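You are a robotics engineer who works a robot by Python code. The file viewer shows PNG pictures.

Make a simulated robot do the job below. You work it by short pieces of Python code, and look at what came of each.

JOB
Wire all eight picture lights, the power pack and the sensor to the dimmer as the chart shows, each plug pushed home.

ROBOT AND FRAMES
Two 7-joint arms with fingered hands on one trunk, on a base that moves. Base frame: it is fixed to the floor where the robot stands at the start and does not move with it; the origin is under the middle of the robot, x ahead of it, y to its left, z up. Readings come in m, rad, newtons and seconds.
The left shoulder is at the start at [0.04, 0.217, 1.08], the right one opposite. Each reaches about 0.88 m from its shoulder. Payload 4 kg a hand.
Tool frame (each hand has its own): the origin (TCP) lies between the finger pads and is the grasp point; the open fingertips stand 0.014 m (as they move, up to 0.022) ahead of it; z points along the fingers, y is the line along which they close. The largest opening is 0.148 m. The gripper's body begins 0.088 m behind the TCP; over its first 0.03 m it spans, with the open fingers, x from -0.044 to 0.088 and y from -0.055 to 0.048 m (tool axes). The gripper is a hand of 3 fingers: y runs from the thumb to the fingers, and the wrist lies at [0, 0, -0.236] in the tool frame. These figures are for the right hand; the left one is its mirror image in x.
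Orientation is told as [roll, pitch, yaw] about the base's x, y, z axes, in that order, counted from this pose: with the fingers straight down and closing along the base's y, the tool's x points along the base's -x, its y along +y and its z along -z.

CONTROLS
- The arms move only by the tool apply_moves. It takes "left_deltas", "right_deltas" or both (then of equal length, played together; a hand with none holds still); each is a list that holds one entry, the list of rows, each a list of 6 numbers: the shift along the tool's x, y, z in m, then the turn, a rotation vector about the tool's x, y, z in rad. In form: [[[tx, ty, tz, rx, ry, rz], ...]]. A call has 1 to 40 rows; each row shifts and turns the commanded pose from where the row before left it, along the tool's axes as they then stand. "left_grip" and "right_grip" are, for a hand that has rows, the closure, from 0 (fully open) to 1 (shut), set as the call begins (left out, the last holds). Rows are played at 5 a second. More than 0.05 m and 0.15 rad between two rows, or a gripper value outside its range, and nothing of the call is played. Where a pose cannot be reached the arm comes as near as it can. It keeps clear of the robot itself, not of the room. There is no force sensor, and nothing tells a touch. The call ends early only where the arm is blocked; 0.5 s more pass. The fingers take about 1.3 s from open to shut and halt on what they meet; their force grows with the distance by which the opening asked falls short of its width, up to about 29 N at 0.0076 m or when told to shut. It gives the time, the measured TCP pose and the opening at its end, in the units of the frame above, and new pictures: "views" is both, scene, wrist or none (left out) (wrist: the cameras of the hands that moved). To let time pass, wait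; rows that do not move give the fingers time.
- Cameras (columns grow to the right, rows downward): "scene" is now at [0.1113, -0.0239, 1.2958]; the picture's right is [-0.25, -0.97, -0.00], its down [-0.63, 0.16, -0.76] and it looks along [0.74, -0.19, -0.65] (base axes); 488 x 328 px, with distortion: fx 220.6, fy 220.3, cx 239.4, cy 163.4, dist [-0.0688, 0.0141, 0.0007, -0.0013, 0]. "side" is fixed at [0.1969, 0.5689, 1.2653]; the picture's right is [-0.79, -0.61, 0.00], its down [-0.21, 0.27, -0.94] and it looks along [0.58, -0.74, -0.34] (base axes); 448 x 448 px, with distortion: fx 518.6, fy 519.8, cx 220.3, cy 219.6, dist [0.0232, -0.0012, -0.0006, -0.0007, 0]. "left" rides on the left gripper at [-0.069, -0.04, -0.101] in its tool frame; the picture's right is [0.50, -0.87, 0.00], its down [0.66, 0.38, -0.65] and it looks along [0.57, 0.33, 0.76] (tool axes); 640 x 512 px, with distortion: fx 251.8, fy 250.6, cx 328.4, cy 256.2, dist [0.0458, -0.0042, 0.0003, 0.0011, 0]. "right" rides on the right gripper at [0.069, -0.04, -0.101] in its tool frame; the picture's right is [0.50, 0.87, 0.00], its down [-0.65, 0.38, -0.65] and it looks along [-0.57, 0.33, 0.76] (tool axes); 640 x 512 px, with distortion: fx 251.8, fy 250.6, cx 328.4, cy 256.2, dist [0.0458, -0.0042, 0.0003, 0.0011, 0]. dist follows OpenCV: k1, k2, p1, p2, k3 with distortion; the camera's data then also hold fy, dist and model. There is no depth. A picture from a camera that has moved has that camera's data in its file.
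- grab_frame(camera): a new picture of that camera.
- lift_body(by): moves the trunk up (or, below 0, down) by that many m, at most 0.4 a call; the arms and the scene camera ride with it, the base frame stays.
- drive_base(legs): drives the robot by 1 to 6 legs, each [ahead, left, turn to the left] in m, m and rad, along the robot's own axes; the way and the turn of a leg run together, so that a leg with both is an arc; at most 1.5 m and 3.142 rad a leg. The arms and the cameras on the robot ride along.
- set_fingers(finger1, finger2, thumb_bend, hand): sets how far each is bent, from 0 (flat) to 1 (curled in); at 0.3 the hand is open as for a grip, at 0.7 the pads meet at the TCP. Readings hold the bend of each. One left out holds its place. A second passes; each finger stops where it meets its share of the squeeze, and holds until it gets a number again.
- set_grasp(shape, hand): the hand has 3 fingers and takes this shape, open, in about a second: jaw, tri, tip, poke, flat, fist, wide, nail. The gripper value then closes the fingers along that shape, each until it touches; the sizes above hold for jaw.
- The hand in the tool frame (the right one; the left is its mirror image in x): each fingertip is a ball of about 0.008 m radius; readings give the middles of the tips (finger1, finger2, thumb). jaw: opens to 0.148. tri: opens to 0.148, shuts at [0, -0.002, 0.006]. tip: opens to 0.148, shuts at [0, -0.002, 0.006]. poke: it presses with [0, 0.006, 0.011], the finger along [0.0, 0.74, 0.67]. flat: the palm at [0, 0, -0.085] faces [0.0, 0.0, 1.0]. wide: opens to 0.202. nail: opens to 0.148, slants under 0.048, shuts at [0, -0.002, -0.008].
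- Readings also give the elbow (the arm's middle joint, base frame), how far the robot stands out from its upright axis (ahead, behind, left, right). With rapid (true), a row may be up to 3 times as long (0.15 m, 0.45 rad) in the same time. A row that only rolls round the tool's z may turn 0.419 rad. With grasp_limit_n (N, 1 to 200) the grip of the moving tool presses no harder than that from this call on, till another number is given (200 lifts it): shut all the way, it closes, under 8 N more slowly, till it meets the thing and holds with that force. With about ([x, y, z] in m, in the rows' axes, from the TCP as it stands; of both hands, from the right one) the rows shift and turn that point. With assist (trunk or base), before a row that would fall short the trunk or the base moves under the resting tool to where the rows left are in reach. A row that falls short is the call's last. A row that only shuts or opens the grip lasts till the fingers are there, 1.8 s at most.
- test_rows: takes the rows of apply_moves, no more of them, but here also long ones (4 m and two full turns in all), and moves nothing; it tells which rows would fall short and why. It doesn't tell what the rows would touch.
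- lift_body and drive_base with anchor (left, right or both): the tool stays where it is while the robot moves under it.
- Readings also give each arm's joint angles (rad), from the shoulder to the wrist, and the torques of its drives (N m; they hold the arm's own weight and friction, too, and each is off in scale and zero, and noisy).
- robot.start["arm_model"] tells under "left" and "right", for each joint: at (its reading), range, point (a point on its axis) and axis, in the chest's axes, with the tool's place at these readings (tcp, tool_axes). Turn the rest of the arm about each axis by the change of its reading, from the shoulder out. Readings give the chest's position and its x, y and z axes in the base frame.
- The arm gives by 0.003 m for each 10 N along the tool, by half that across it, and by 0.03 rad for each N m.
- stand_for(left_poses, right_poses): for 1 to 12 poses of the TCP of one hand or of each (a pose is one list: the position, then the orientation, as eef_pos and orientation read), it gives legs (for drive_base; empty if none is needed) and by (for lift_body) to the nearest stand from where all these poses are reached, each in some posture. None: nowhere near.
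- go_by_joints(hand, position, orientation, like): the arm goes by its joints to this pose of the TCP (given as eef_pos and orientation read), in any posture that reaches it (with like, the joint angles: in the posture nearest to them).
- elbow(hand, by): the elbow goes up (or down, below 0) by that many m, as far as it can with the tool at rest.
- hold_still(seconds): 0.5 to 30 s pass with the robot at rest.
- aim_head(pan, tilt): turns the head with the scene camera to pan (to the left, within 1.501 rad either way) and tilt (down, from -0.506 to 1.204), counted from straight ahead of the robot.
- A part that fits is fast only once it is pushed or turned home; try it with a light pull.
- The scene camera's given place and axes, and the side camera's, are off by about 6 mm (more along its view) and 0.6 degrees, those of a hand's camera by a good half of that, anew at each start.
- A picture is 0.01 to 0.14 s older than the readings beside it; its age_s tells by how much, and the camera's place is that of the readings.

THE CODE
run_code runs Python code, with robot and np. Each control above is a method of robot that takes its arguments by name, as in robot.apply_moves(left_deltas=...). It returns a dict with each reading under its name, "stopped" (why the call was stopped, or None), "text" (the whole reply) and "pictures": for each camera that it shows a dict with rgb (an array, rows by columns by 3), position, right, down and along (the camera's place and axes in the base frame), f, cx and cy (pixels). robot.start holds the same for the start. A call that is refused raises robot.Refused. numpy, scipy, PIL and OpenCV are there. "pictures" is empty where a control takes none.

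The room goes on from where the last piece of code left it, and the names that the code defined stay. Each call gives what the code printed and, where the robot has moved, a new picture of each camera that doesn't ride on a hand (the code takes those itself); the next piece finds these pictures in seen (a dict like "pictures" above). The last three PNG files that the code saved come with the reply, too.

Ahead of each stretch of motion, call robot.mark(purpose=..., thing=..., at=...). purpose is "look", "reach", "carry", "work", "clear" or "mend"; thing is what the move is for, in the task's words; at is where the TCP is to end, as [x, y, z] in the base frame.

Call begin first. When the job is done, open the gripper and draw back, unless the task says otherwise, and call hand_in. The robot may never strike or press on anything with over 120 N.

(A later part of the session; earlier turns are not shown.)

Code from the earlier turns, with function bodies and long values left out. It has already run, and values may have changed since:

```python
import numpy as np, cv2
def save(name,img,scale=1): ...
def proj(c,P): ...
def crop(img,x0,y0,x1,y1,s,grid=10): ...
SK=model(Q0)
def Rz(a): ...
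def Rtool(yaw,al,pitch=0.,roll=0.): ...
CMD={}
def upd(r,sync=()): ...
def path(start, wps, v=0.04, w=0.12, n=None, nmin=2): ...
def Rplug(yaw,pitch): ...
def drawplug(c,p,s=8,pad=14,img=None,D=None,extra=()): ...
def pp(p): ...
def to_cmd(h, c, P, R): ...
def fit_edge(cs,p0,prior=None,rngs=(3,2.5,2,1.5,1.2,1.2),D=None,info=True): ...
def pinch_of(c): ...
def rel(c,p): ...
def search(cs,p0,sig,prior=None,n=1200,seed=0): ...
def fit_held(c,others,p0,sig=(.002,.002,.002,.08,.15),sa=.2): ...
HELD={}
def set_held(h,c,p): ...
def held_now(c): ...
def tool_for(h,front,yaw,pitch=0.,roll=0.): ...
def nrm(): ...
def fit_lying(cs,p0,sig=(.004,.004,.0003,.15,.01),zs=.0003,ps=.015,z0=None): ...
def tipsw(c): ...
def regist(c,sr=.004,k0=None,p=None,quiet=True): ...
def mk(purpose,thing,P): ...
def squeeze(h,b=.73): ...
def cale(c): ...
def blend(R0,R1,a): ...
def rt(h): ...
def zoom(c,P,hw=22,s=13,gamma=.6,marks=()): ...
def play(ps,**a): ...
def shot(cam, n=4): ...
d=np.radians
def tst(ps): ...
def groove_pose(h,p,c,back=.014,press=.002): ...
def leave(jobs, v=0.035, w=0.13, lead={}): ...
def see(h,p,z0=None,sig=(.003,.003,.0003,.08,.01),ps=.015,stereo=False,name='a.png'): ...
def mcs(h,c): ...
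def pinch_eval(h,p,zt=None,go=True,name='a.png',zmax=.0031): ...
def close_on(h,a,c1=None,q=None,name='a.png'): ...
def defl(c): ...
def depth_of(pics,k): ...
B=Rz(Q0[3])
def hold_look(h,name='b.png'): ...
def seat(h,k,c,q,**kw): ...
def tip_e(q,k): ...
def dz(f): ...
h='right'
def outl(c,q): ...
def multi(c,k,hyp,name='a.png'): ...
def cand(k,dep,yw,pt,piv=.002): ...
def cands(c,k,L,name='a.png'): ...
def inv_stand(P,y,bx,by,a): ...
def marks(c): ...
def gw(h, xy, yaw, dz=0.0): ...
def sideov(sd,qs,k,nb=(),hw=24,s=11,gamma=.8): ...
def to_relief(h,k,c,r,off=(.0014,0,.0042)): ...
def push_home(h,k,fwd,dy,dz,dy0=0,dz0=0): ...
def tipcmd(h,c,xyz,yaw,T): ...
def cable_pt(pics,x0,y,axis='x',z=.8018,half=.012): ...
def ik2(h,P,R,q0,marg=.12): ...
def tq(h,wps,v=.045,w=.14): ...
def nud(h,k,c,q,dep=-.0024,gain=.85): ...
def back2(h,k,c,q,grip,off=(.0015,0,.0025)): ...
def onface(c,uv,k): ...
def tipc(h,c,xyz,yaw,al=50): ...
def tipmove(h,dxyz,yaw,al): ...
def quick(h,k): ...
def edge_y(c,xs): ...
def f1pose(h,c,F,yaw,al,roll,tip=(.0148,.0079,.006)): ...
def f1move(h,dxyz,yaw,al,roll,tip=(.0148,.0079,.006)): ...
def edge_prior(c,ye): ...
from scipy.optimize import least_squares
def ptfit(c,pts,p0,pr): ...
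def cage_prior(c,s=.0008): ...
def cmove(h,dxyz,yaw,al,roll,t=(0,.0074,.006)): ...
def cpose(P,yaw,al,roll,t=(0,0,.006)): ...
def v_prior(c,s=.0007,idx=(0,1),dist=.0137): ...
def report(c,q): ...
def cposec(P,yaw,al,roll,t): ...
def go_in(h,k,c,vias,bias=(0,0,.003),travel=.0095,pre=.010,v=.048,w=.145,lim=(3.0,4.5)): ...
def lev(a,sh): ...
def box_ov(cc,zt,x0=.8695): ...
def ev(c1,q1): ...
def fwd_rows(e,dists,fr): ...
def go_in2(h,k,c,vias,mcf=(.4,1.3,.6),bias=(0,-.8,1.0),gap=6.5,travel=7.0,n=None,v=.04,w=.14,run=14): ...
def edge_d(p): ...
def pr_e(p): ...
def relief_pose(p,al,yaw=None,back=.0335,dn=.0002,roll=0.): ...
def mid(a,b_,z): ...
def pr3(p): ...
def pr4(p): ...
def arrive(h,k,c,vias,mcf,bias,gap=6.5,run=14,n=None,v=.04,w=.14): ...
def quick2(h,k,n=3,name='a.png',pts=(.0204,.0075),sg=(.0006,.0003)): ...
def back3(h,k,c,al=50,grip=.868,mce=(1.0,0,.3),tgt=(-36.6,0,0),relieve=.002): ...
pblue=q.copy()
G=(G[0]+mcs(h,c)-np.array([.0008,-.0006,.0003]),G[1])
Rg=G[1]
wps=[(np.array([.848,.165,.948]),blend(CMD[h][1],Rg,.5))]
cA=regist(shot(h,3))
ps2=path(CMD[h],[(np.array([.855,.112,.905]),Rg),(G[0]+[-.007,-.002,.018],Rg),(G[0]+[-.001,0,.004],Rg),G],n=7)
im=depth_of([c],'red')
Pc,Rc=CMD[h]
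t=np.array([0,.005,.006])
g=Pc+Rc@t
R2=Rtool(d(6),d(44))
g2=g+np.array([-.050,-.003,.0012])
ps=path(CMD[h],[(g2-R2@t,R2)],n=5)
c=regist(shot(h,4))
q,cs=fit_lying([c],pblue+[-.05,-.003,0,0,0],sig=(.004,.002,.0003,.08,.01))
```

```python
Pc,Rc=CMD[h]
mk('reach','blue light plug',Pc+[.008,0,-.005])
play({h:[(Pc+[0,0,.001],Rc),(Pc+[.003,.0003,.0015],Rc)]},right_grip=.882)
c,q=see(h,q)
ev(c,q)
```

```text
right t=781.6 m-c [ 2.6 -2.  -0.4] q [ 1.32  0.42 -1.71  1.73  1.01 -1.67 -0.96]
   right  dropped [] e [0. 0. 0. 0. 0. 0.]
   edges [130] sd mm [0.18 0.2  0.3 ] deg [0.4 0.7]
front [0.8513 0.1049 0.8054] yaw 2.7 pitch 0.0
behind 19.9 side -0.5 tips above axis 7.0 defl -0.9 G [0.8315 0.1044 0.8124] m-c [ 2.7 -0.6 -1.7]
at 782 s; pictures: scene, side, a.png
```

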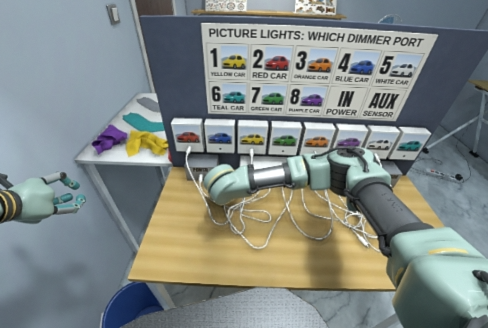

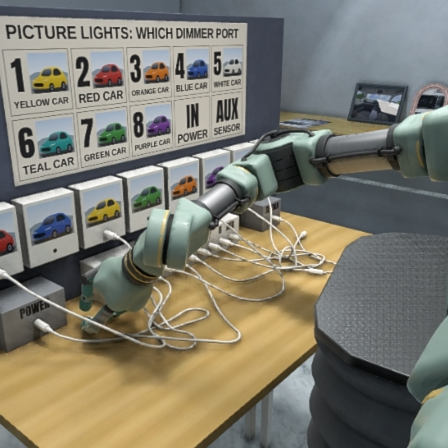

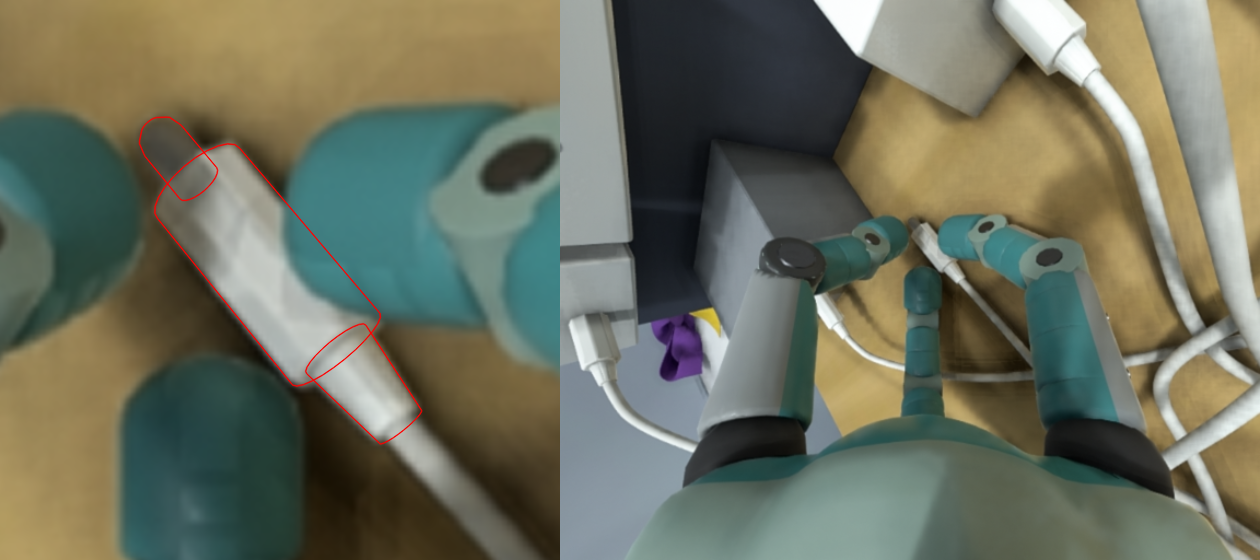

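```python
pb=q.copy(); pb[4]=0
Pc,Rc=CMD[h]; t=np.array([0,.0074,.006]); g=Pc+Rc@t
R2=Rz(d(-2.5))@Rc
ps=path(CMD[h],[(g+[.0007,.0003,-.0083]-R2@t,R2)],n=3)
play({h:ps},right_grip=.89)
c1,q1=pinch_eval(h,pb,go=False)
```

```text
right t=782.9 m-c [ 1.1 -0.5  2.3] q [ 1.31  0.39 -1.71  1.7   1.02 -1.7  -0.92]
   right  dropped [] e [0. 0. 0. 0. 0. 0.]
   edges [108] sd mm [0.2 0.2 0.3] deg [0.5 0.7]
front [0.85   0.1041 0.8053] yaw 1.8 pitch -0.1
  settled m-c [ 0.7 -0.8 -0. ]
  right before squeeze: behind 19.8 side -1.1 tips above axis 0.4 defl 0.6 yaw err 1.5
  NOT squeezed
at 783 s; pictures: scene, side, a.png
```

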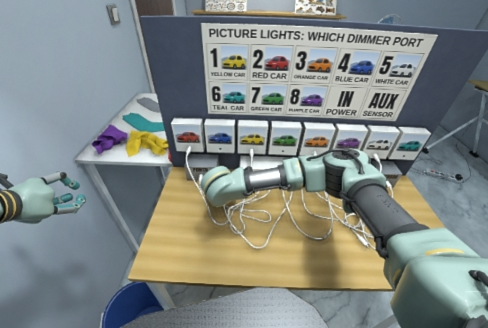

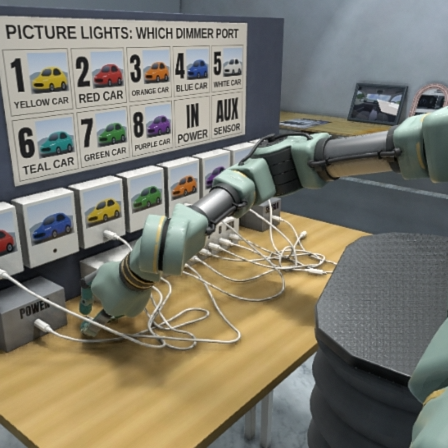

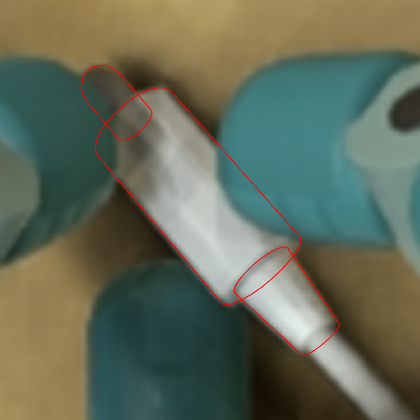

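```python
print(np.round((tipsw(c1)-q1[:3])@Rplug(q1[3],0)*1e3,1), rt(h))
c,q=close_on(h,.020)
print(mcs(h,c), np.round((tipsw(c)-q[:3])@Rplug(q[3],0)*1e3,1), np.round(tipsw(c)[:,2],4))
q2,cs=fit_lying([c],np.r_[q[:4],0],sig=(.001,.001,.0003,.03,.01))
print(rel(c,q2))
save('b.png',drawplug(cs[0],q2,pad=18))
```

```text
[[-19.4 -11.8   1.2]
 [-21.4  14.5   2.4]
 [ -2.2   2.2  16.9]] r [14.7 15. ] t [0.7 0.7] z [5.5 3.7]
   tips [[11.3, 3.3, 6.9], [-12.0, 3.9, 5.9], [-0.5, -16.7, 6.4]]
   right  dropped [] e [0. 0. 0. 0. 0. 0.]
   edges [84] sd mm [0.31 0.33 0.56] deg [0.7 1.2]
front [0.8546 0.1073 0.8043] yaw 4.3 pitch -1.8 | ahead 21.4 side 0.5 up -2.9 | alpha 46.0 yaw-in-hand -0.9
  after squeeze: defl 3.4
[ 0.0009  0.0002 -0.0003] [[-20.9 -11.1   3.4]
 [-21.7  12.2   3.7]
 [ -6.7   0.4  17.7]] [0.8077 0.808  0.822 ]
   edges [86] sd mm [0.23 0.21 0.31] deg [0.5 0.7]
front [0.8541 0.1067 0.8054] yaw 3.6 pitch -0.1
ahead 20.8 side 0.8 up -2.5 | alpha 44.2 yaw-in-hand -0.2
at 784 s; pictures: scene, side, a.png, b.png
```

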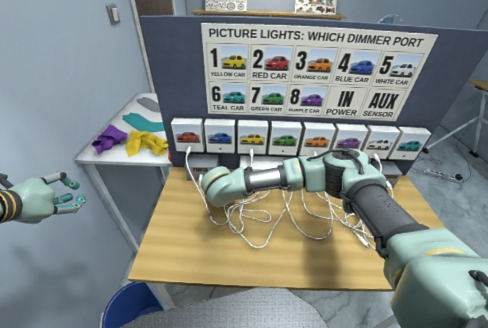

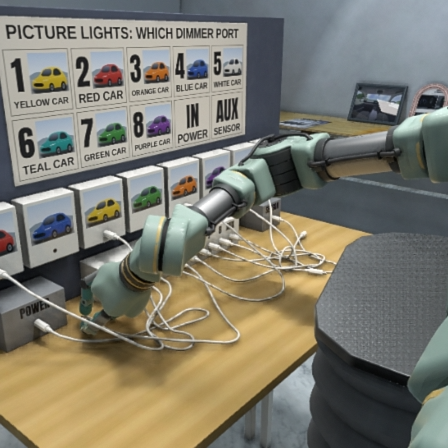

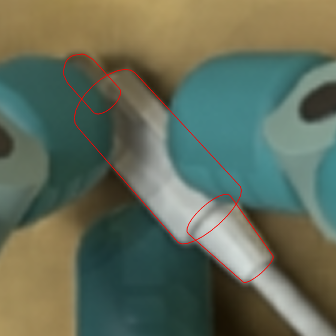

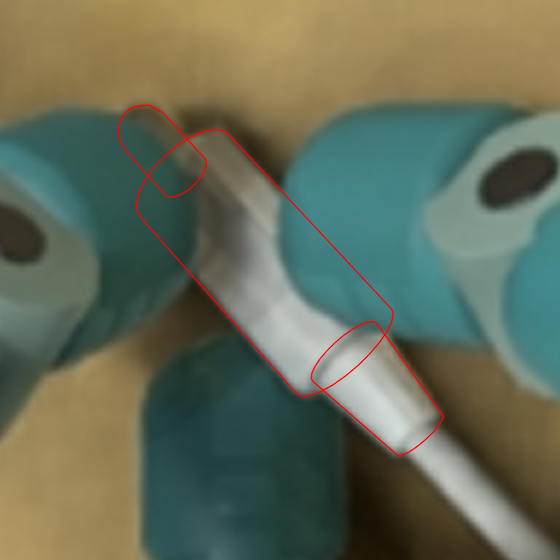

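```python
upd(robot.set_fingers(thumb_bend=.670,hand=h))
c=regist(shot(h,4))
q,cs=fit_lying([c],q2,sig=(.001,.001,.0003,.03,.01))
set_held(h,c,q); HELD0=HELD[h]
print(rel(c,q), np.round((tipsw(c)-q[:3])@Rplug(q[3],0)*1e3,1).tolist(), np.round(c['tips']*1e3,1).tolist())
def rest_pose(h,c,y,yaw,over=.0165,dz=0.,ref='POWER',ztop=.8695):
    F=SK[ref]+B[:,1]*(y-SK[ref][1])+over*nrm(); F[2]=ztop+.006+dz
    P,R=to_cmd(h,c,*tool_for(h,F,d(yaw)))
    return P+mcs(h,c),R
E=rest_pose(h,c,.146,4,over=.0168,dz=-.0003)
E=(E[0]-np.array([.001,0,.0003]),E[1])
Pc,Rc=CMD[h]
wps=[(Pc+[-.003,.004,.03],Rc),(np.r_[Pc[0]+.002,E[0][1]-.008,E[0][2]+.007],E[1]),(E[0]+[-.002,0,.006],E[1]),E]
ps=path(CMD[h],wps,n=7)
print([np.round(p[0],4) for p in ps]); tst({h:ps})
```

```text
right  dropped [] e [0. 0. 0. 0. 0. 0.]
   edges [84] sd mm [0.23 0.21 0.31] deg [0.5 0.7]
front [0.854  0.1067 0.8054] yaw 3.6 pitch -0.1
ahead 20.8 side 0.8 up -2.3 | alpha 44.3 yaw-in-hand -0.1 [[-20.3, -10.8, 2.2], [-21.4, 12.5, 2.5], [-8.3, 0.3, 15.1]] [[11.3, 3.3, 6.9], [-12.0, 3.9, 5.9], [0.1, -14.3, 6.0]]
[array([0.8292, 0.106 , 0.8248]), array([0.8276, 0.1091, 0.8432]), array([0.8282, 0.117 , 0.8652]), array([0.8303, 0.1295, 0.8857]), array([0.8362, 0.1388, 0.8913]), array([0.8577, 0.1443, 0.8906]), array([0.8616, 0.1445, 0.8843])]
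7 rows: every row is in reach
right fingertips at the last pose, as now bent (base frame): [[0.867, 0.133, 0.878], [0.864, 0.156, 0.878], [0.878, 0.145, 0.89]]
at 785 s; pictures: scene, side
```

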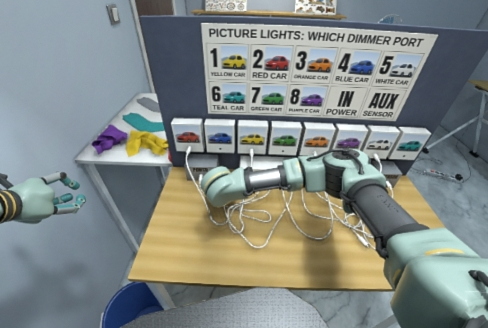

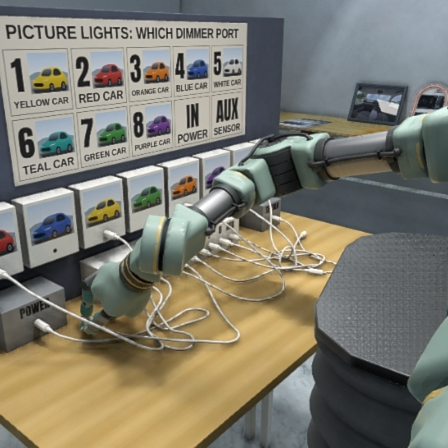

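```python
mk('carry','blue light plug: rest it on the power pack to grip it on its axis',E[0])
play({h:ps})
def on_edge(h,ref='POWER',ztop=.8695,name='a.png',k0=None):
    c=shot(h,3); HELD[h]=HELD0; pe=held_now(c); regist(c); pe=held_now(c)
    Rp=Rplug(pe[3],pe[4]); E0=SK[ref].copy(); E0[2]=ztop
    def pr(p):
        X=Rplug(p[3],p[4])[:,0]; a=(p[:3]-.0208*X-(pe[:3]-.0208*Rp[:,0]))@Rp
        return np.r_[a[0]/.001,a[1]/.0004,a[2]/.001,(p[3]-pe[3])/.04,(p[4]-pe[4])/.04]
    cs=[cale(c)]
    q=search(cs,pe,(.001,.0007,.0007,.03,.03),pr,n=200); q=fit_edge(cs,q,pr,rngs=(1.5,1.2))
    print(pp(q),rel(c,q)); print(' front over edge %.1f, axis above top %.1f'%((q[:3]-E0)@nrm()*1e3,(q[2]-ztop)*1e3),'tips',np.round((tipsw(c)-E0)@B*1e3,1).tolist(),'m-c',np.round(mcs(h,c)*1e3,1),'defl',defl(c))
    save(name,np.hstack([drawplug(cs[0],q,pad=18),cv2.resize(box_ov(cale(c),ztop)[300:800,450:950],(560,560))]))
    return c,q
c,q=on_edge(h)
```

```text
right t=786.8 m-c [ 1.2 -0.7  1.9] q [ 1.43  0.3  -1.65  1.57  1.17 -1.7  -1.03]
   right  dropped [] e [0. 0. 0. 0. 0. 0.]
   edges [69] sd mm [0.3  0.42 0.76] deg [1.  1.8]
front [0.8829 0.1458 0.8744] yaw 3.0 pitch -0.1 ahead 19.9 side 1.6 up -2.2 | alpha 44.3 yaw-in-hand 0.9
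 front over edge 14.4, axis above top 4.9 tips [[-3.9, -50.4, 7.1], [-7.2, -27.6, 7.4], [6.6, -38.7, 20.9]] m-c [-0.9  1.   0.4] defl 3.4
at 787 s; pictures: scene, side, a.png
```

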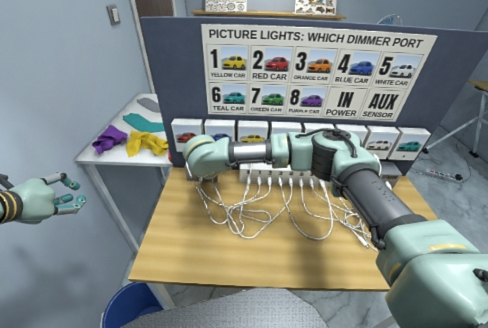

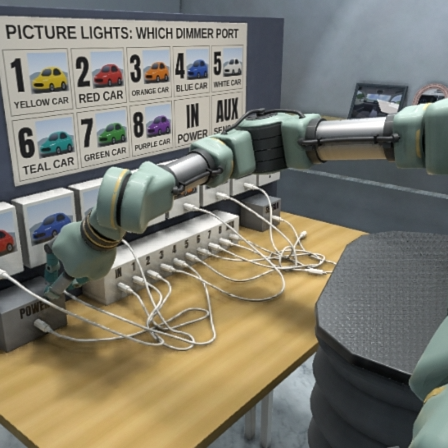

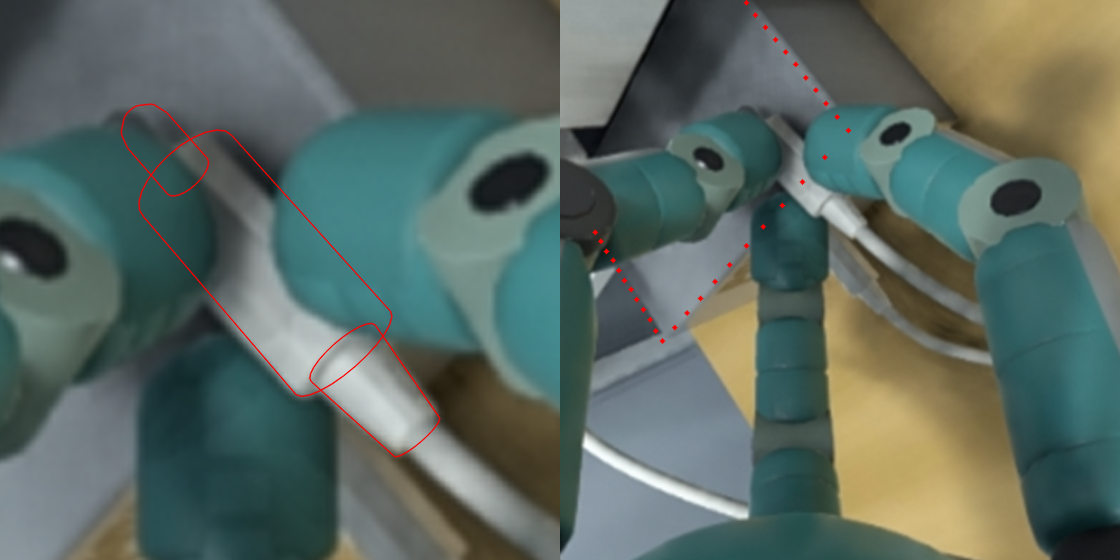

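```python
mk('reach','blue light plug: grip on its axis',CMD[h][0])
squeeze(h,.662)
c=regist(shot(h,3))
E0=SK['POWER'].copy(); E0[2]=.8695
def fit_on_edge(c,p0,name='a.png',ztop=.8695,ref='POWER'):
    global E0
    E0=SK[ref].copy(); E0[2]=ztop
    pr=lambda p:np.r_[(edge_d(p)-.0058)/.0005,(p[4]-d(4))/.06,(p[3]-p0[3])/.06]
    cs=[cale(c)]
    q=search(cs,p0,(.0015,.001,.001,.04,.04),pr,n=400); q=fit_edge(cs,q,pr,rngs=(1.5,1.2))
    print(pp(q),'over edge %.1f'%((q[:3]-E0)@nrm()*1e3),np.round((tipsw(c)-q[:3])@Rplug(q[3],q[4])*1e3,1).tolist())
    save(name,np.hstack([drawplug(cs[0],q,pad=18),cv2.resize(c['rgb'][150:400,225:475],(560,560))]))
    return q
q=fit_on_edge(c,q+[-.002,0,.001,0,.05])
```

```text
tips [[12.2, 4.8, 5.9], [-13.9, 5.4, 6.5], [0.1, -14.3, 6.0]]
   right  dropped [] e [0. 0. 0. 0. 0. 0.]
   edges [60] sd mm [0.3  0.62 0.99] deg [1.6 3. ]
front [0.8839 0.1518 0.8779] yaw 13.6 pitch 9.1 over edge 15.3 [[-22.1, -11.7, 2.0], [-17.9, 14.0, 0.5], [-4.5, -2.1, 12.6]]
at 788 s; pictures: scene, side, a.png
```

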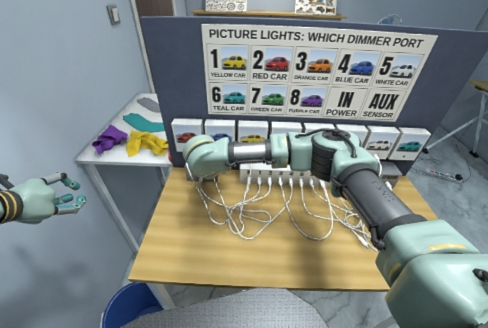

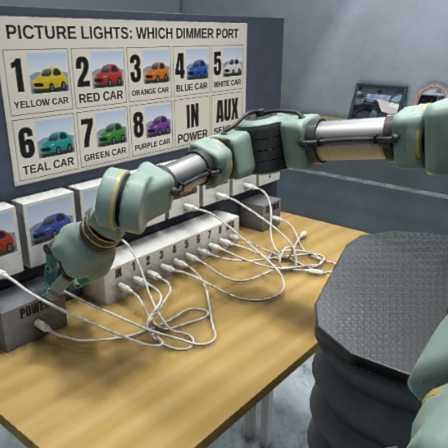

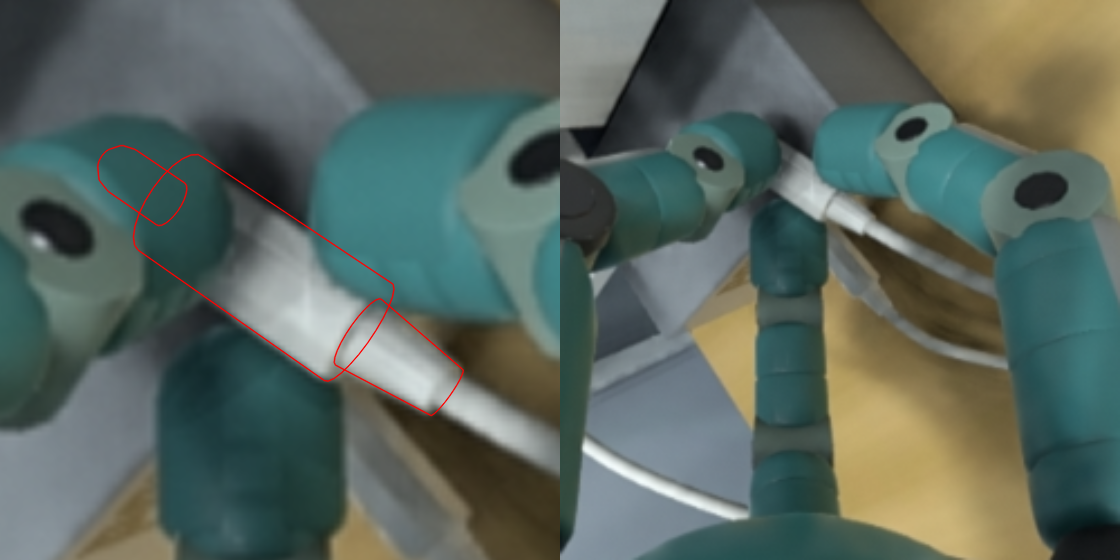

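```python
Pc,Rc=CMD[h]
play({h:[(Pc+[-.0009,.0004,-.0012],Rc)]})
c1=regist(shot(h,2))
squeeze(h,.73)
c=regist(shot(h,4))
q1=fit_on_edge(c1,q,name='b.png')
p0=q1.copy(); p0[3]=d(5); p0[4]=0; G,_=pinch_of(c); p0[:3]=G+.020*Rz(p0[3])[:,0]-[0,0,.0005]
q,cs=fit_held(c,[],p0,sig=(.0015,.0015,.0015,.05,.06),sa=.1)
print(np.round((tipsw(c)-q[:3])@Rplug(q[3],q[4])*1e3,1).tolist(),'tips vs edge',np.round((tipsw(c)-E0)@B*1e3,1).tolist())
save('a.png',np.hstack([drawplug(cs[0],q,pad=18),cv2.resize(c['rgb'][150:400,225:475],(560,560))]))
```

```text
right t=789.4 m-c [ 0.  -0.9  1.6] q [ 1.43  0.3  -1.65  1.57  1.17 -1.7  -1.03]
   right  dropped [] e [0. 0. 0. 0. 0. 0.]
   tips [[12.6, 6.4, 6.2], [-10.6, 3.1, 5.6], [-0.1, -15.1, 6.8]]
   right  dropped [] e [0. 0. 0. 0. 0. 0.]
   edges [55] sd mm [0.39 0.52 0.68] deg [1.5 2.3]
front [0.8815 0.1566 0.8764] yaw 12.0 pitch 4.8 over edge 12.7 [[-22.0, -20.4, 1.9], [-21.9, 3.8, -1.1], [-8.9, -13.7, 12.9]]
   edges [46] sd mm [1.68 1.04 2.17] deg [2.1 5.1]
front [0.8821 0.1464 0.8722] yaw 16.8 pitch 6.6 | ahead 20.8 side 0.1 up -6.0 | alpha 37.1 yaw-in-hand -13.1
[[-24.5, -10.8, 5.3], [-17.1, 11.4, 7.0], [-4.6, -2.0, 17.5]] tips vs edge [[-6.8, -56.5, 5.1], [-6.9, -33.2, 7.6], [7.9, -42.4, 19.5]]
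at 793 s; pictures: scene, side, b.png, a.png
```

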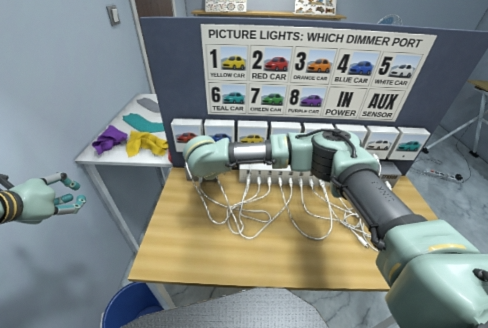

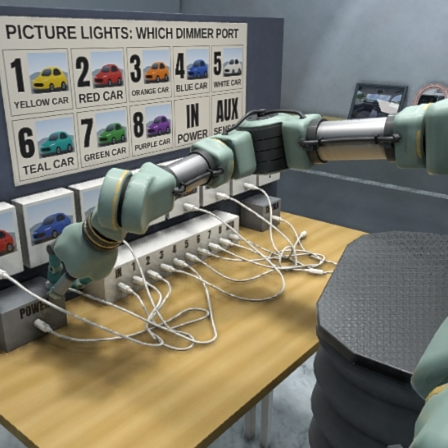

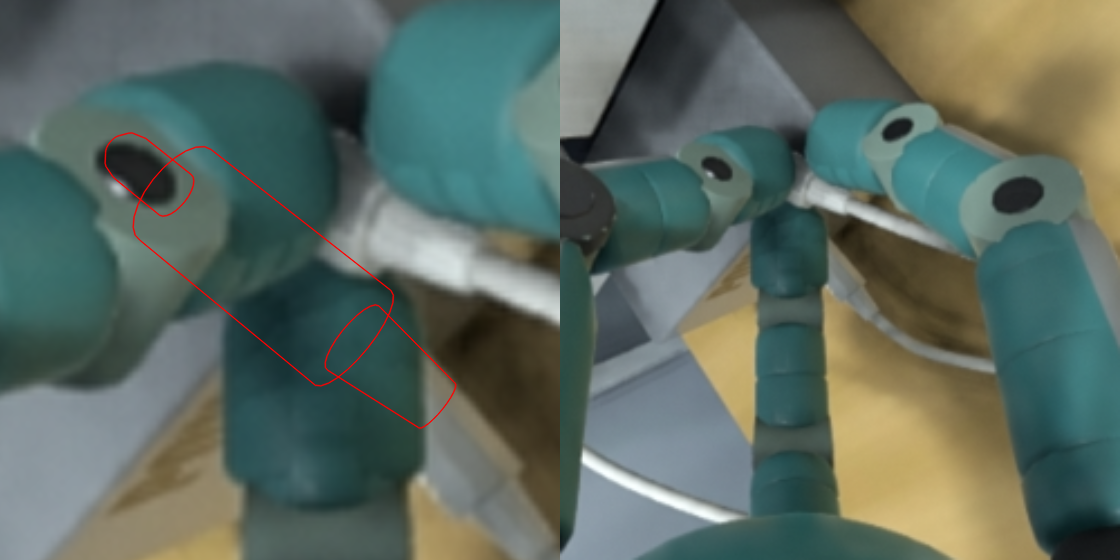

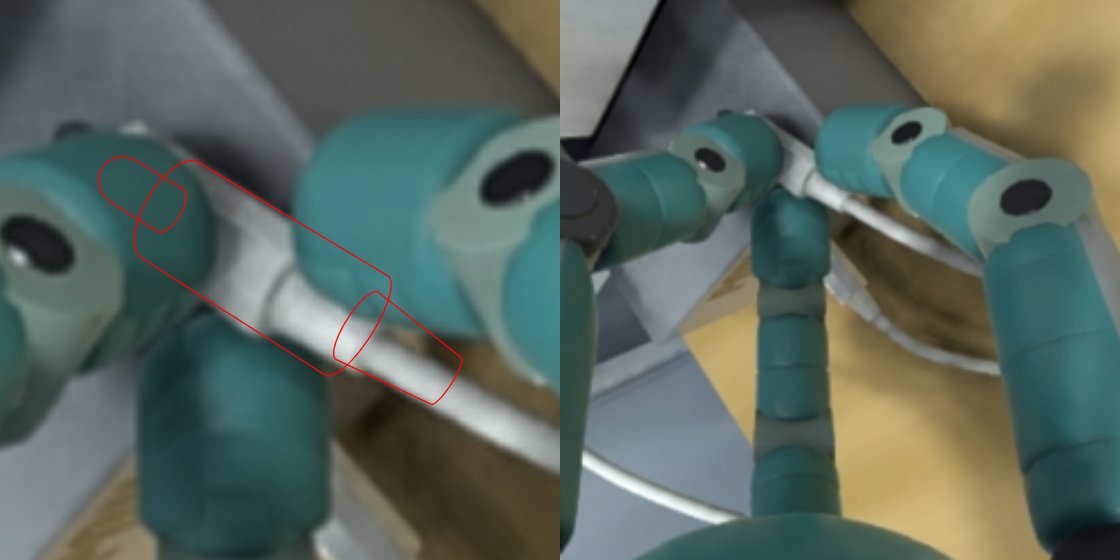

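```python
c=regist(shot(h,5)); sd=shot('side',5); sdc=cale(sd)
res=[]
for yw,pt in ((24,0),(16,8)):
    p0=np.r_[.8905,.1495,.876+pt*.0004,d(yw),d(pt)]
    pr=lambda p:np.r_[(edge_d(p)-.0058)/.0005,(p[4]-d(pt))/.03]
    cs=[cale(c)]
    q=search(cs,p0,(.002,.002,.001,.06,.03),pr,n=800); q=fit_edge(cs,q,pr,rngs=(1.5,1.2))
    print(pp(q),'over edge %.1f'%((q[:3]-E0)@nrm()*1e3),np.round((tipsw(c)-q[:3])@Rplug(q[3],q[4])*1e3,1).tolist()); res.append(q)
save('a.png',np.vstack([np.hstack([drawplug(cs[0],x,pad=18),drawplug(sdc,x,pad=18)]) for x in res]))
save('b.png',np.hstack([zoom(c,res[0][:3]-[.015,.005,0],hw=40,s=10),crop(sdc['rgb'],30,250,110,330,10)]))
```

```text
right  dropped [] e [0. 0. 0. 0. 0. 0.]
   edges [43] sd mm [0.45 0.38 0.7 ] deg [0.9 1.7]
front [0.8839 0.1458 0.8753] yaw 19.2 pitch -0.0 over edge 15.4 [[-26.9, -8.6, -0.7], [-18.8, 13.3, 1.8], [-8.2, -0.5, 13.7]]
   edges [32] sd mm [0.52 0.46 0.85] deg [0.9 1.7]
front [0.8905 0.1458 0.8785] yaw 12.9 pitch 8.0 over edge 22.0 [[-32.5, -10.0, 0.6], [-26.6, 12.6, 2.3], [-13.0, 0.1, 12.4]]
at 793 s; pictures: a.png, b.png
```

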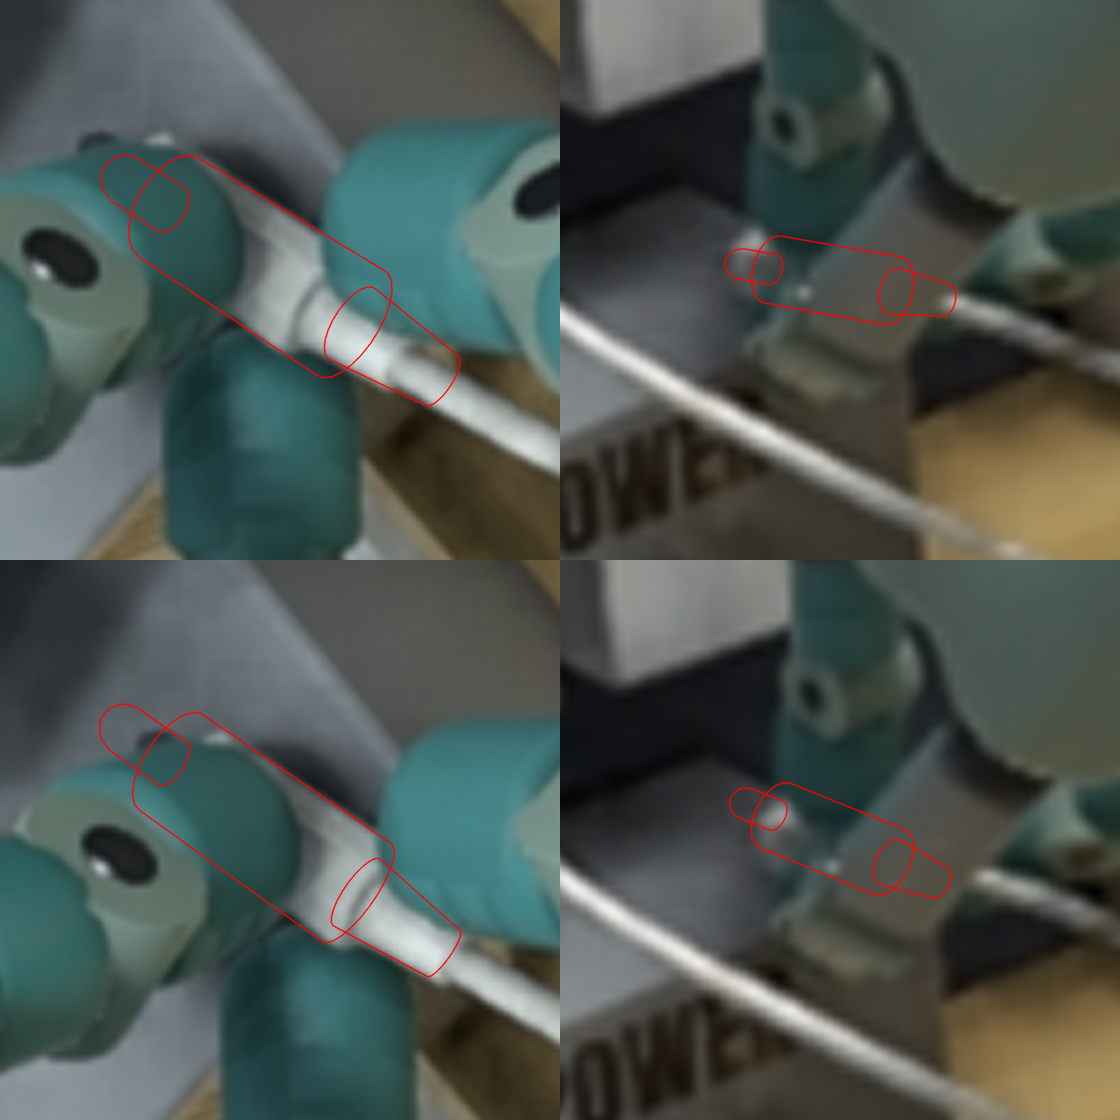

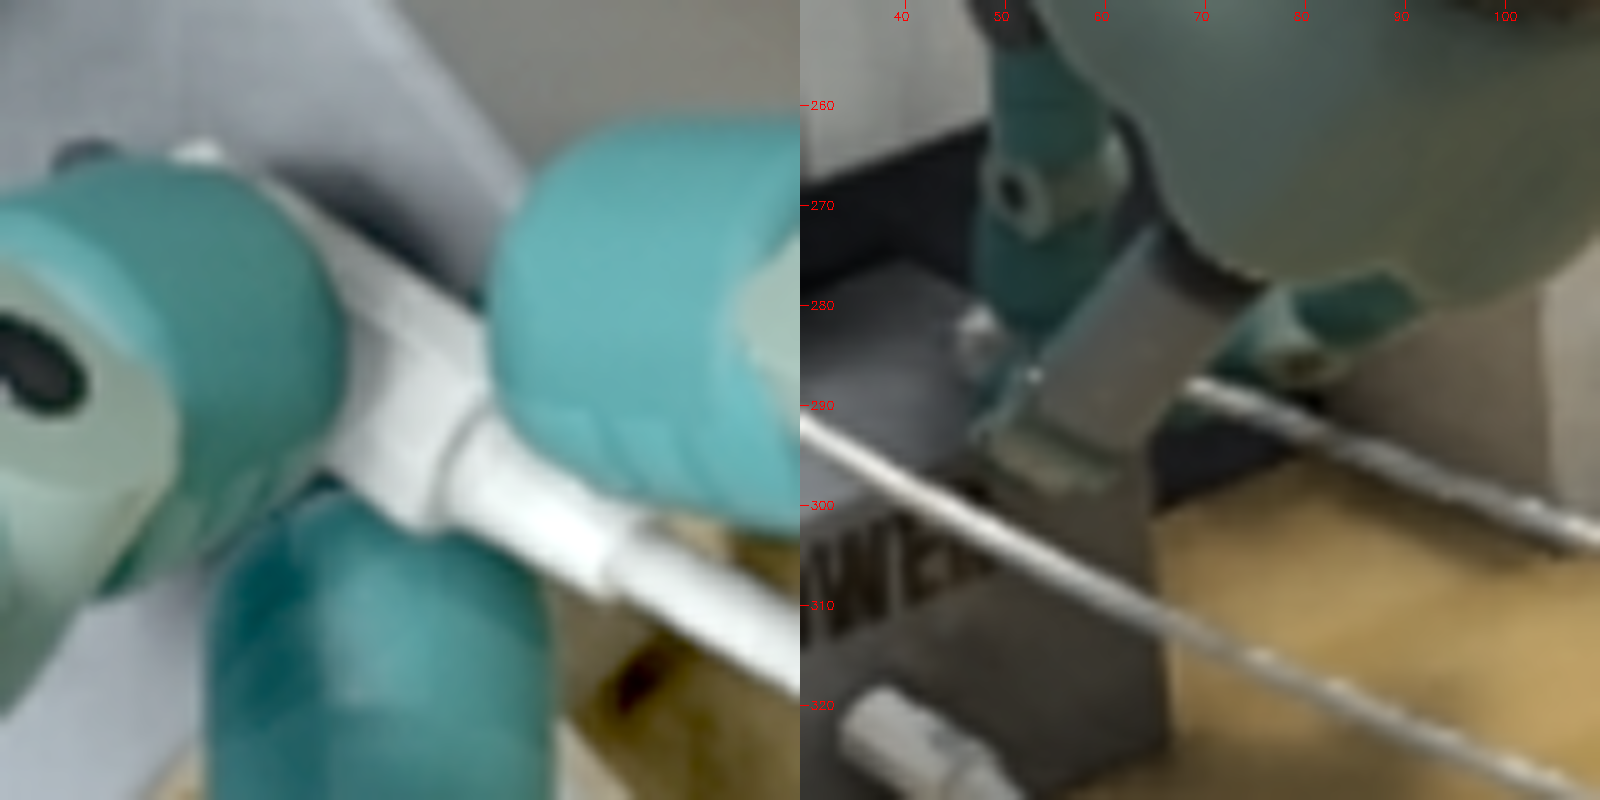

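```python
dz('zoom')
cc=cale(c); u0=np.round(np.array(proj(cc,res[0][:3]-[.015,.005,0])).ravel())-40
U=lambda x,y:u0+np.array([x,y])/10-.5
def f(p):
    X=Rplug(p[3],p[4])[:,0]; P=lambda cam,a:np.array(proj(cam,p[:3]+a*X)).ravel()
    a=P(sdc,0); b_=P(sdc,-.04); t=(b_-a)/np.linalg.norm(b_-a); e=np.array([69.,288.])-a
    return np.r_[(P(cc,-.0251)-U(478,468))/.8,(P(cc,-.0361)-U(632,560))/.8,(P(cc,.0075)-U(85,185))/1.5,(e[0]*t[1]-e[1]*t[0])/1.0,(P(sdc,.006)-[46.5,283.5])/1.5]
r=least_squares(f,np.r_[.887,.148,.876,d(20),0],x_scale=[.001]*3+[.03]*2)
q=r.x; print(pp(q),np.round(r.fun,1),edge_d(q))
pr=lambda p:f(p)*.5
q=fit_edge([cc],q,pr,rngs=(1.5,1.2))
print(pp(q),'over edge %.1f'%((q[:3]-E0)@nrm()*1e3),edge_d(q),np.round((tipsw(c)-q[:3])@Rplug(q[3],q[4])*1e3,1).tolist())
save('a.png',np.hstack([drawplug(cc,q,pad=18),drawplug(sdc,q,pad=18)]))
```

```text
zoom (c, P, hw=22, s=13, gamma=0.6, marks=()) cale c CALL =>cc; proj cc, P CALL =>u; int u 0 BINARY_SUBSCR CALL hw - int u 1 BINARY_SUBSCR CALL hw - =>y0, x0; c 'rgb' BINARY_SUBSCR y0, y0 2 hw * + BUILD_SLICE x0, x0 2 hw * + BUILD_SLICE BUILD_TUPLE BINARY_SUBSCR astype|self float CALL =>im; np percentile|self im 0.5 CALL np percentile|self im 99.7 CALL =>hi, lo; np clip|self im, lo - hi, lo - / 0 1 CALL gamma ** 255 * astype|self np uint8 CALL =>im; cv2 resize|self im None s, s cv2 INTER_CUBIC ('fx', 'fy', 'interpolation') CALL_KW =>o; marks GET_ITER to L2 =>M; proj cc, M CALL x0 0.5 - y0 0.5 - BUILD_LIST - s * =>v; cv2 polylines|self o np round|self v 16 * CALL astype|self np int32 CALL BUILD_LIST True (255, 0, 0) 1 cv2 LINE_AA 4 CALL POP_TOP to L1 END_FOR POP_TOP o RETURN_VALUE
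front [0.887  0.1465 0.8756] yaw 17.5 pitch -0.7 [ 0.2 -0.9 -0.   0.7 -0.1  0.2 -0.2 -0.9 -0.1] 0.006354015625799337
   edges [34] sd mm [1.02 1.06 2.23] deg [1.7 3.7]
front [0.8876 0.1471 0.8741] yaw 17.4 pitch -0.3 over edge 19.1 0.004744785174999009 [[-30.6, -9.5, 0.3], [-23.1, 12.6, 2.9], [-12.2, -0.9, 14.8]]
at 793 s; pictures: a.png
```

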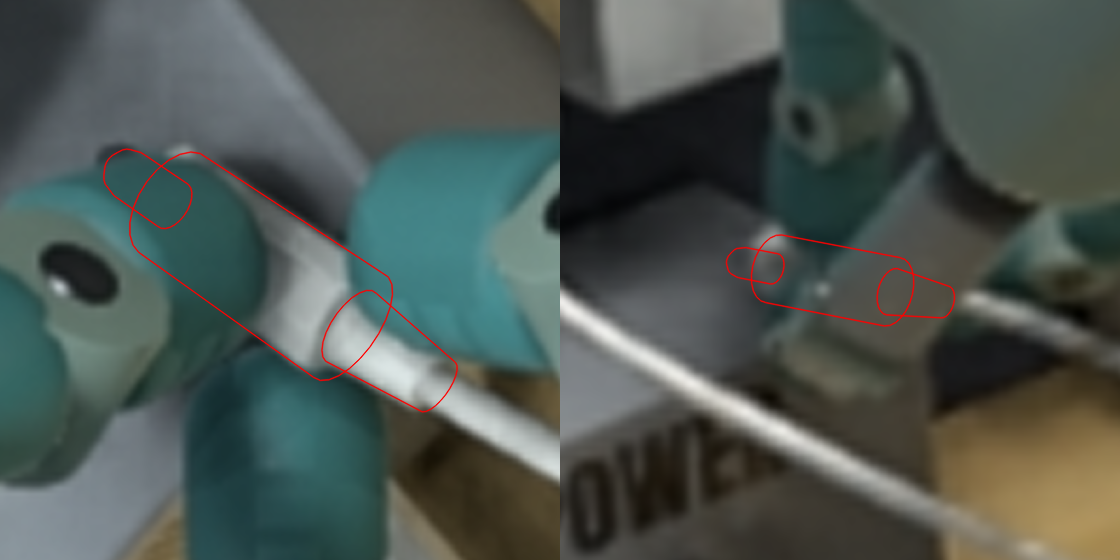

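```python
q=r.x.copy()
squeeze(h,.660)
Pc,Rc=CMD[h]; t=np.array([0,-.015,.006]); g=Pc+Rc@t
R2=Rz(d(14))@Rc; X=Rz(d(17.5))[:,0]
ps=path(CMD[h],[(g-.0035*X+[0,0,.0004]-R2@t,R2)],n=3)
play({h:ps})
c=regist(shot(h,4)); sd=shot('side',3); sdc=cale(sd); cc=cale(c)
save('b.png',np.hstack([zoom(c,q[:3]-[.015,.005,0],hw=40,s=10),crop(sdc['rgb'],30,250,110,330,10)]))
print(np.round((tipsw(c)-E0)@B*1e3,1).tolist(), np.round(c['tips']*1e3,1).tolist(), mcs(h,c))
```

```text
tips [[13.4, 6.5, 8.1], [-12.2, 4.5, 7.4], [-0.1, -15.1, 6.8]]
  right t=795.7 m-c [0.8 0.3 0.5] q [ 1.42  0.42 -1.65  1.67  1.07 -1.46 -1.32]
   right  dropped [] e [0. 0. 0. 0. 0. 0.]
[[-6.7, -58.8, 1.4], [-13.3, -31.6, 3.0], [2.4, -40.6, 17.5]] [[13.8, 8.3, 6.6], [-14.1, 5.2, 7.4], [-0.4, -13.4, 5.2]] [ 0.0003 -0.0001 -0.0021]
at 796 s; pictures: scene, side, b.png
```

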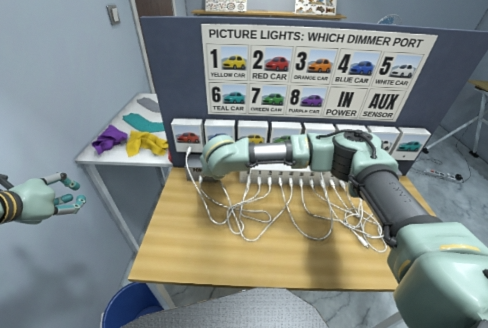

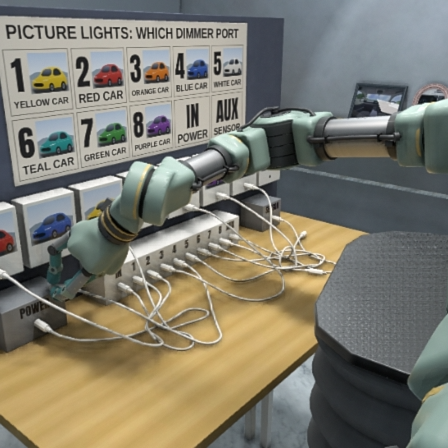

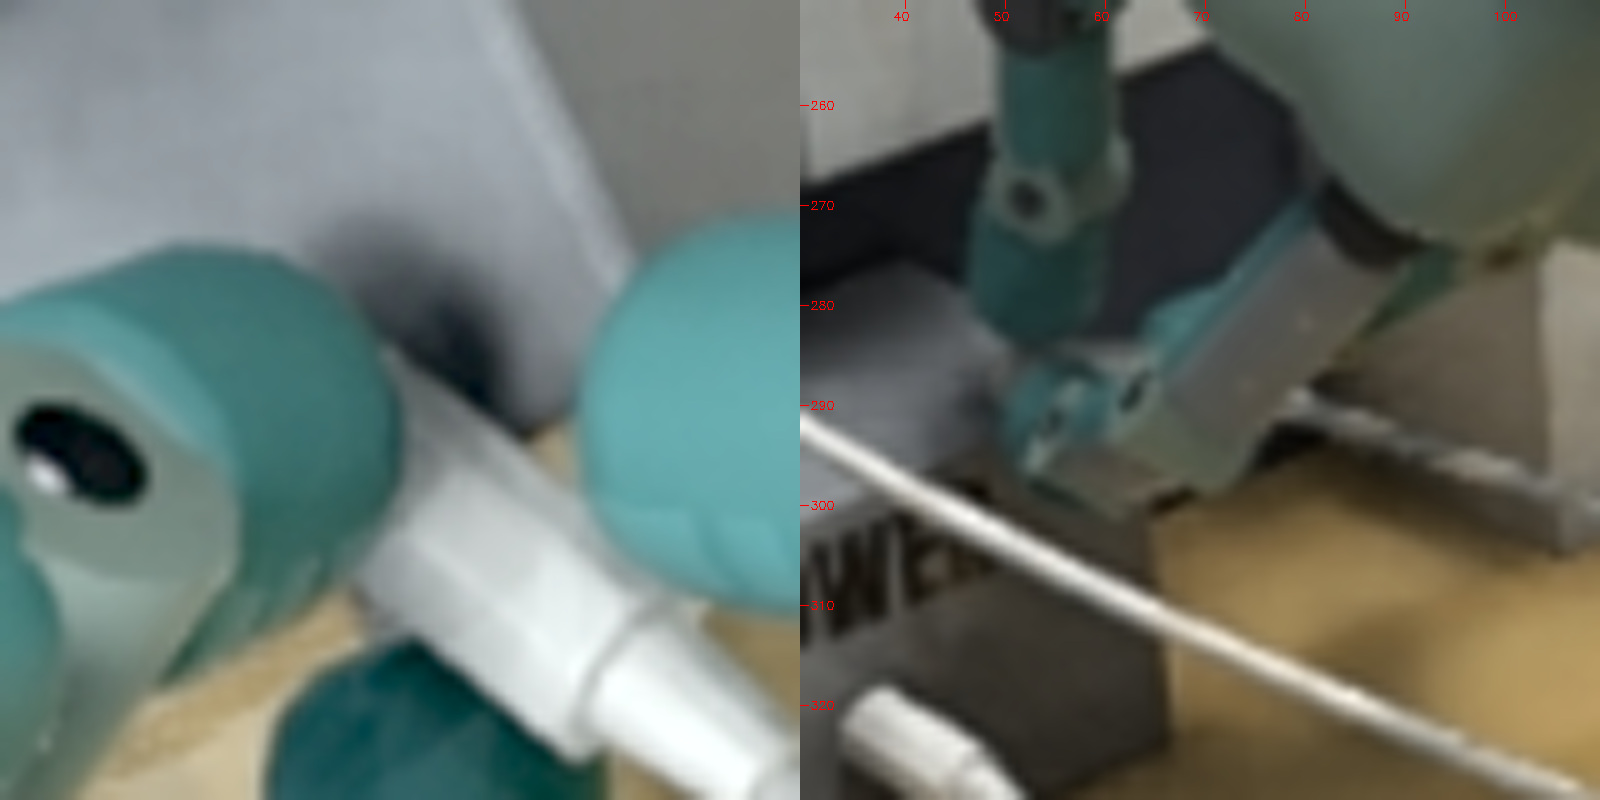

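```python
cprev_q=q.copy()
u0=np.floor(np.array(proj(cc,q[:3]-[.015,.005,0])).ravel())-40
def f(p):
    X=Rplug(p[3],p[4])[:,0]; P=lambda cam,a:np.array(proj(cam,p[:3]+a*X)).ravel()
    a=P(sdc,0); b_=P(sdc,-.04); t=(b_-a)/np.linalg.norm(b_-a); e=np.array([79.,289.3])-a
    return np.r_[(P(cc,-.0251)-U(625,685))/1.2,(P(cc,-.0361)-U(790,795))/1.5,(e[0]*t[1]-e[1]*t[0])/1.0,(edge_d(p)-.0058)/.0006]
r=least_squares(f,np.r_[.877,.145,.877,d(20),.1],x_scale=[.001]*3+[.03]*2); print(pp(r.x),np.round(r.fun,1))
q=search([cc],r.x,(.001,.001,.001,.03,.03),f,n=500); q=fit_edge([cc],q,f,rngs=(1.5,1.2))
print(pp(q),np.round(f(q),1),'over edge %.1f'%((q[:3]-E0)@nrm()*1e3),np.round((tipsw(c)-q[:3])@Rplug(q[3],q[4])*1e3,1).tolist()); ev(c,q)
save('a.png',np.hstack([drawplug(cc,q,pad=18),drawplug(sdc,q,pad=18)]))
```

```text
front [0.8737 0.1504 0.8754] yaw 32.2 pitch 1.3 [ 0.1  0.  -0.1 -0.1  0.   0. ]
   edges [78] sd mm [0.28 0.42 0.73] deg [1.1 2.1]
front [0.8753 0.1482 0.8749] yaw 27.9 pitch 1.3 [ 0.7 -1.4 -0.1 -0.5  0.6 -0.9] over edge 6.8 [[-22.6, -12.5, -3.5], [-15.0, 14.4, -2.1], [-5.4, -1.2, 12.2]]
behind 20.0 side -0.8 tips above axis -2.5 defl 2.7 G [0.8573 0.1396 0.872 ] m-c [ 0.3 -0.1 -2.1]
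at 796 s; pictures: a.png
```

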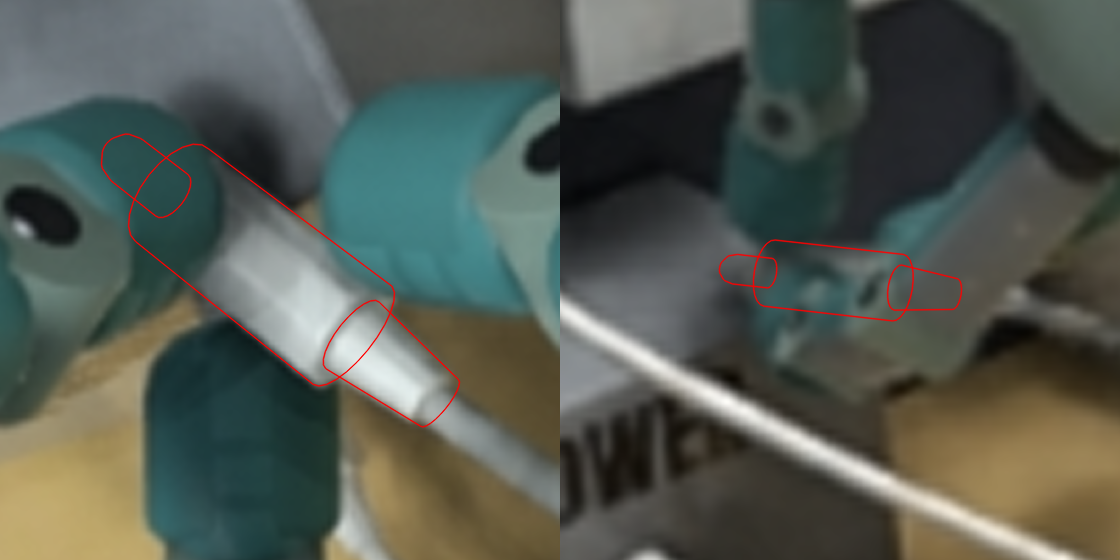

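```python
squeeze(h,.73)
c=shot(h,3); sd=shot('side',2)
save('b.png',np.hstack([zoom(c,q[:3]-[.015,.005,0],hw=40,s=10),crop(sd['rgb'],30,250,110,330,10)]))
```

```text
tips [[12.1, 4.4, 5.4], [-11.8, 2.8, 6.1], [-0.9, -12.9, 4.3]]
at 797 s; pictures: scene, side, b.png
```

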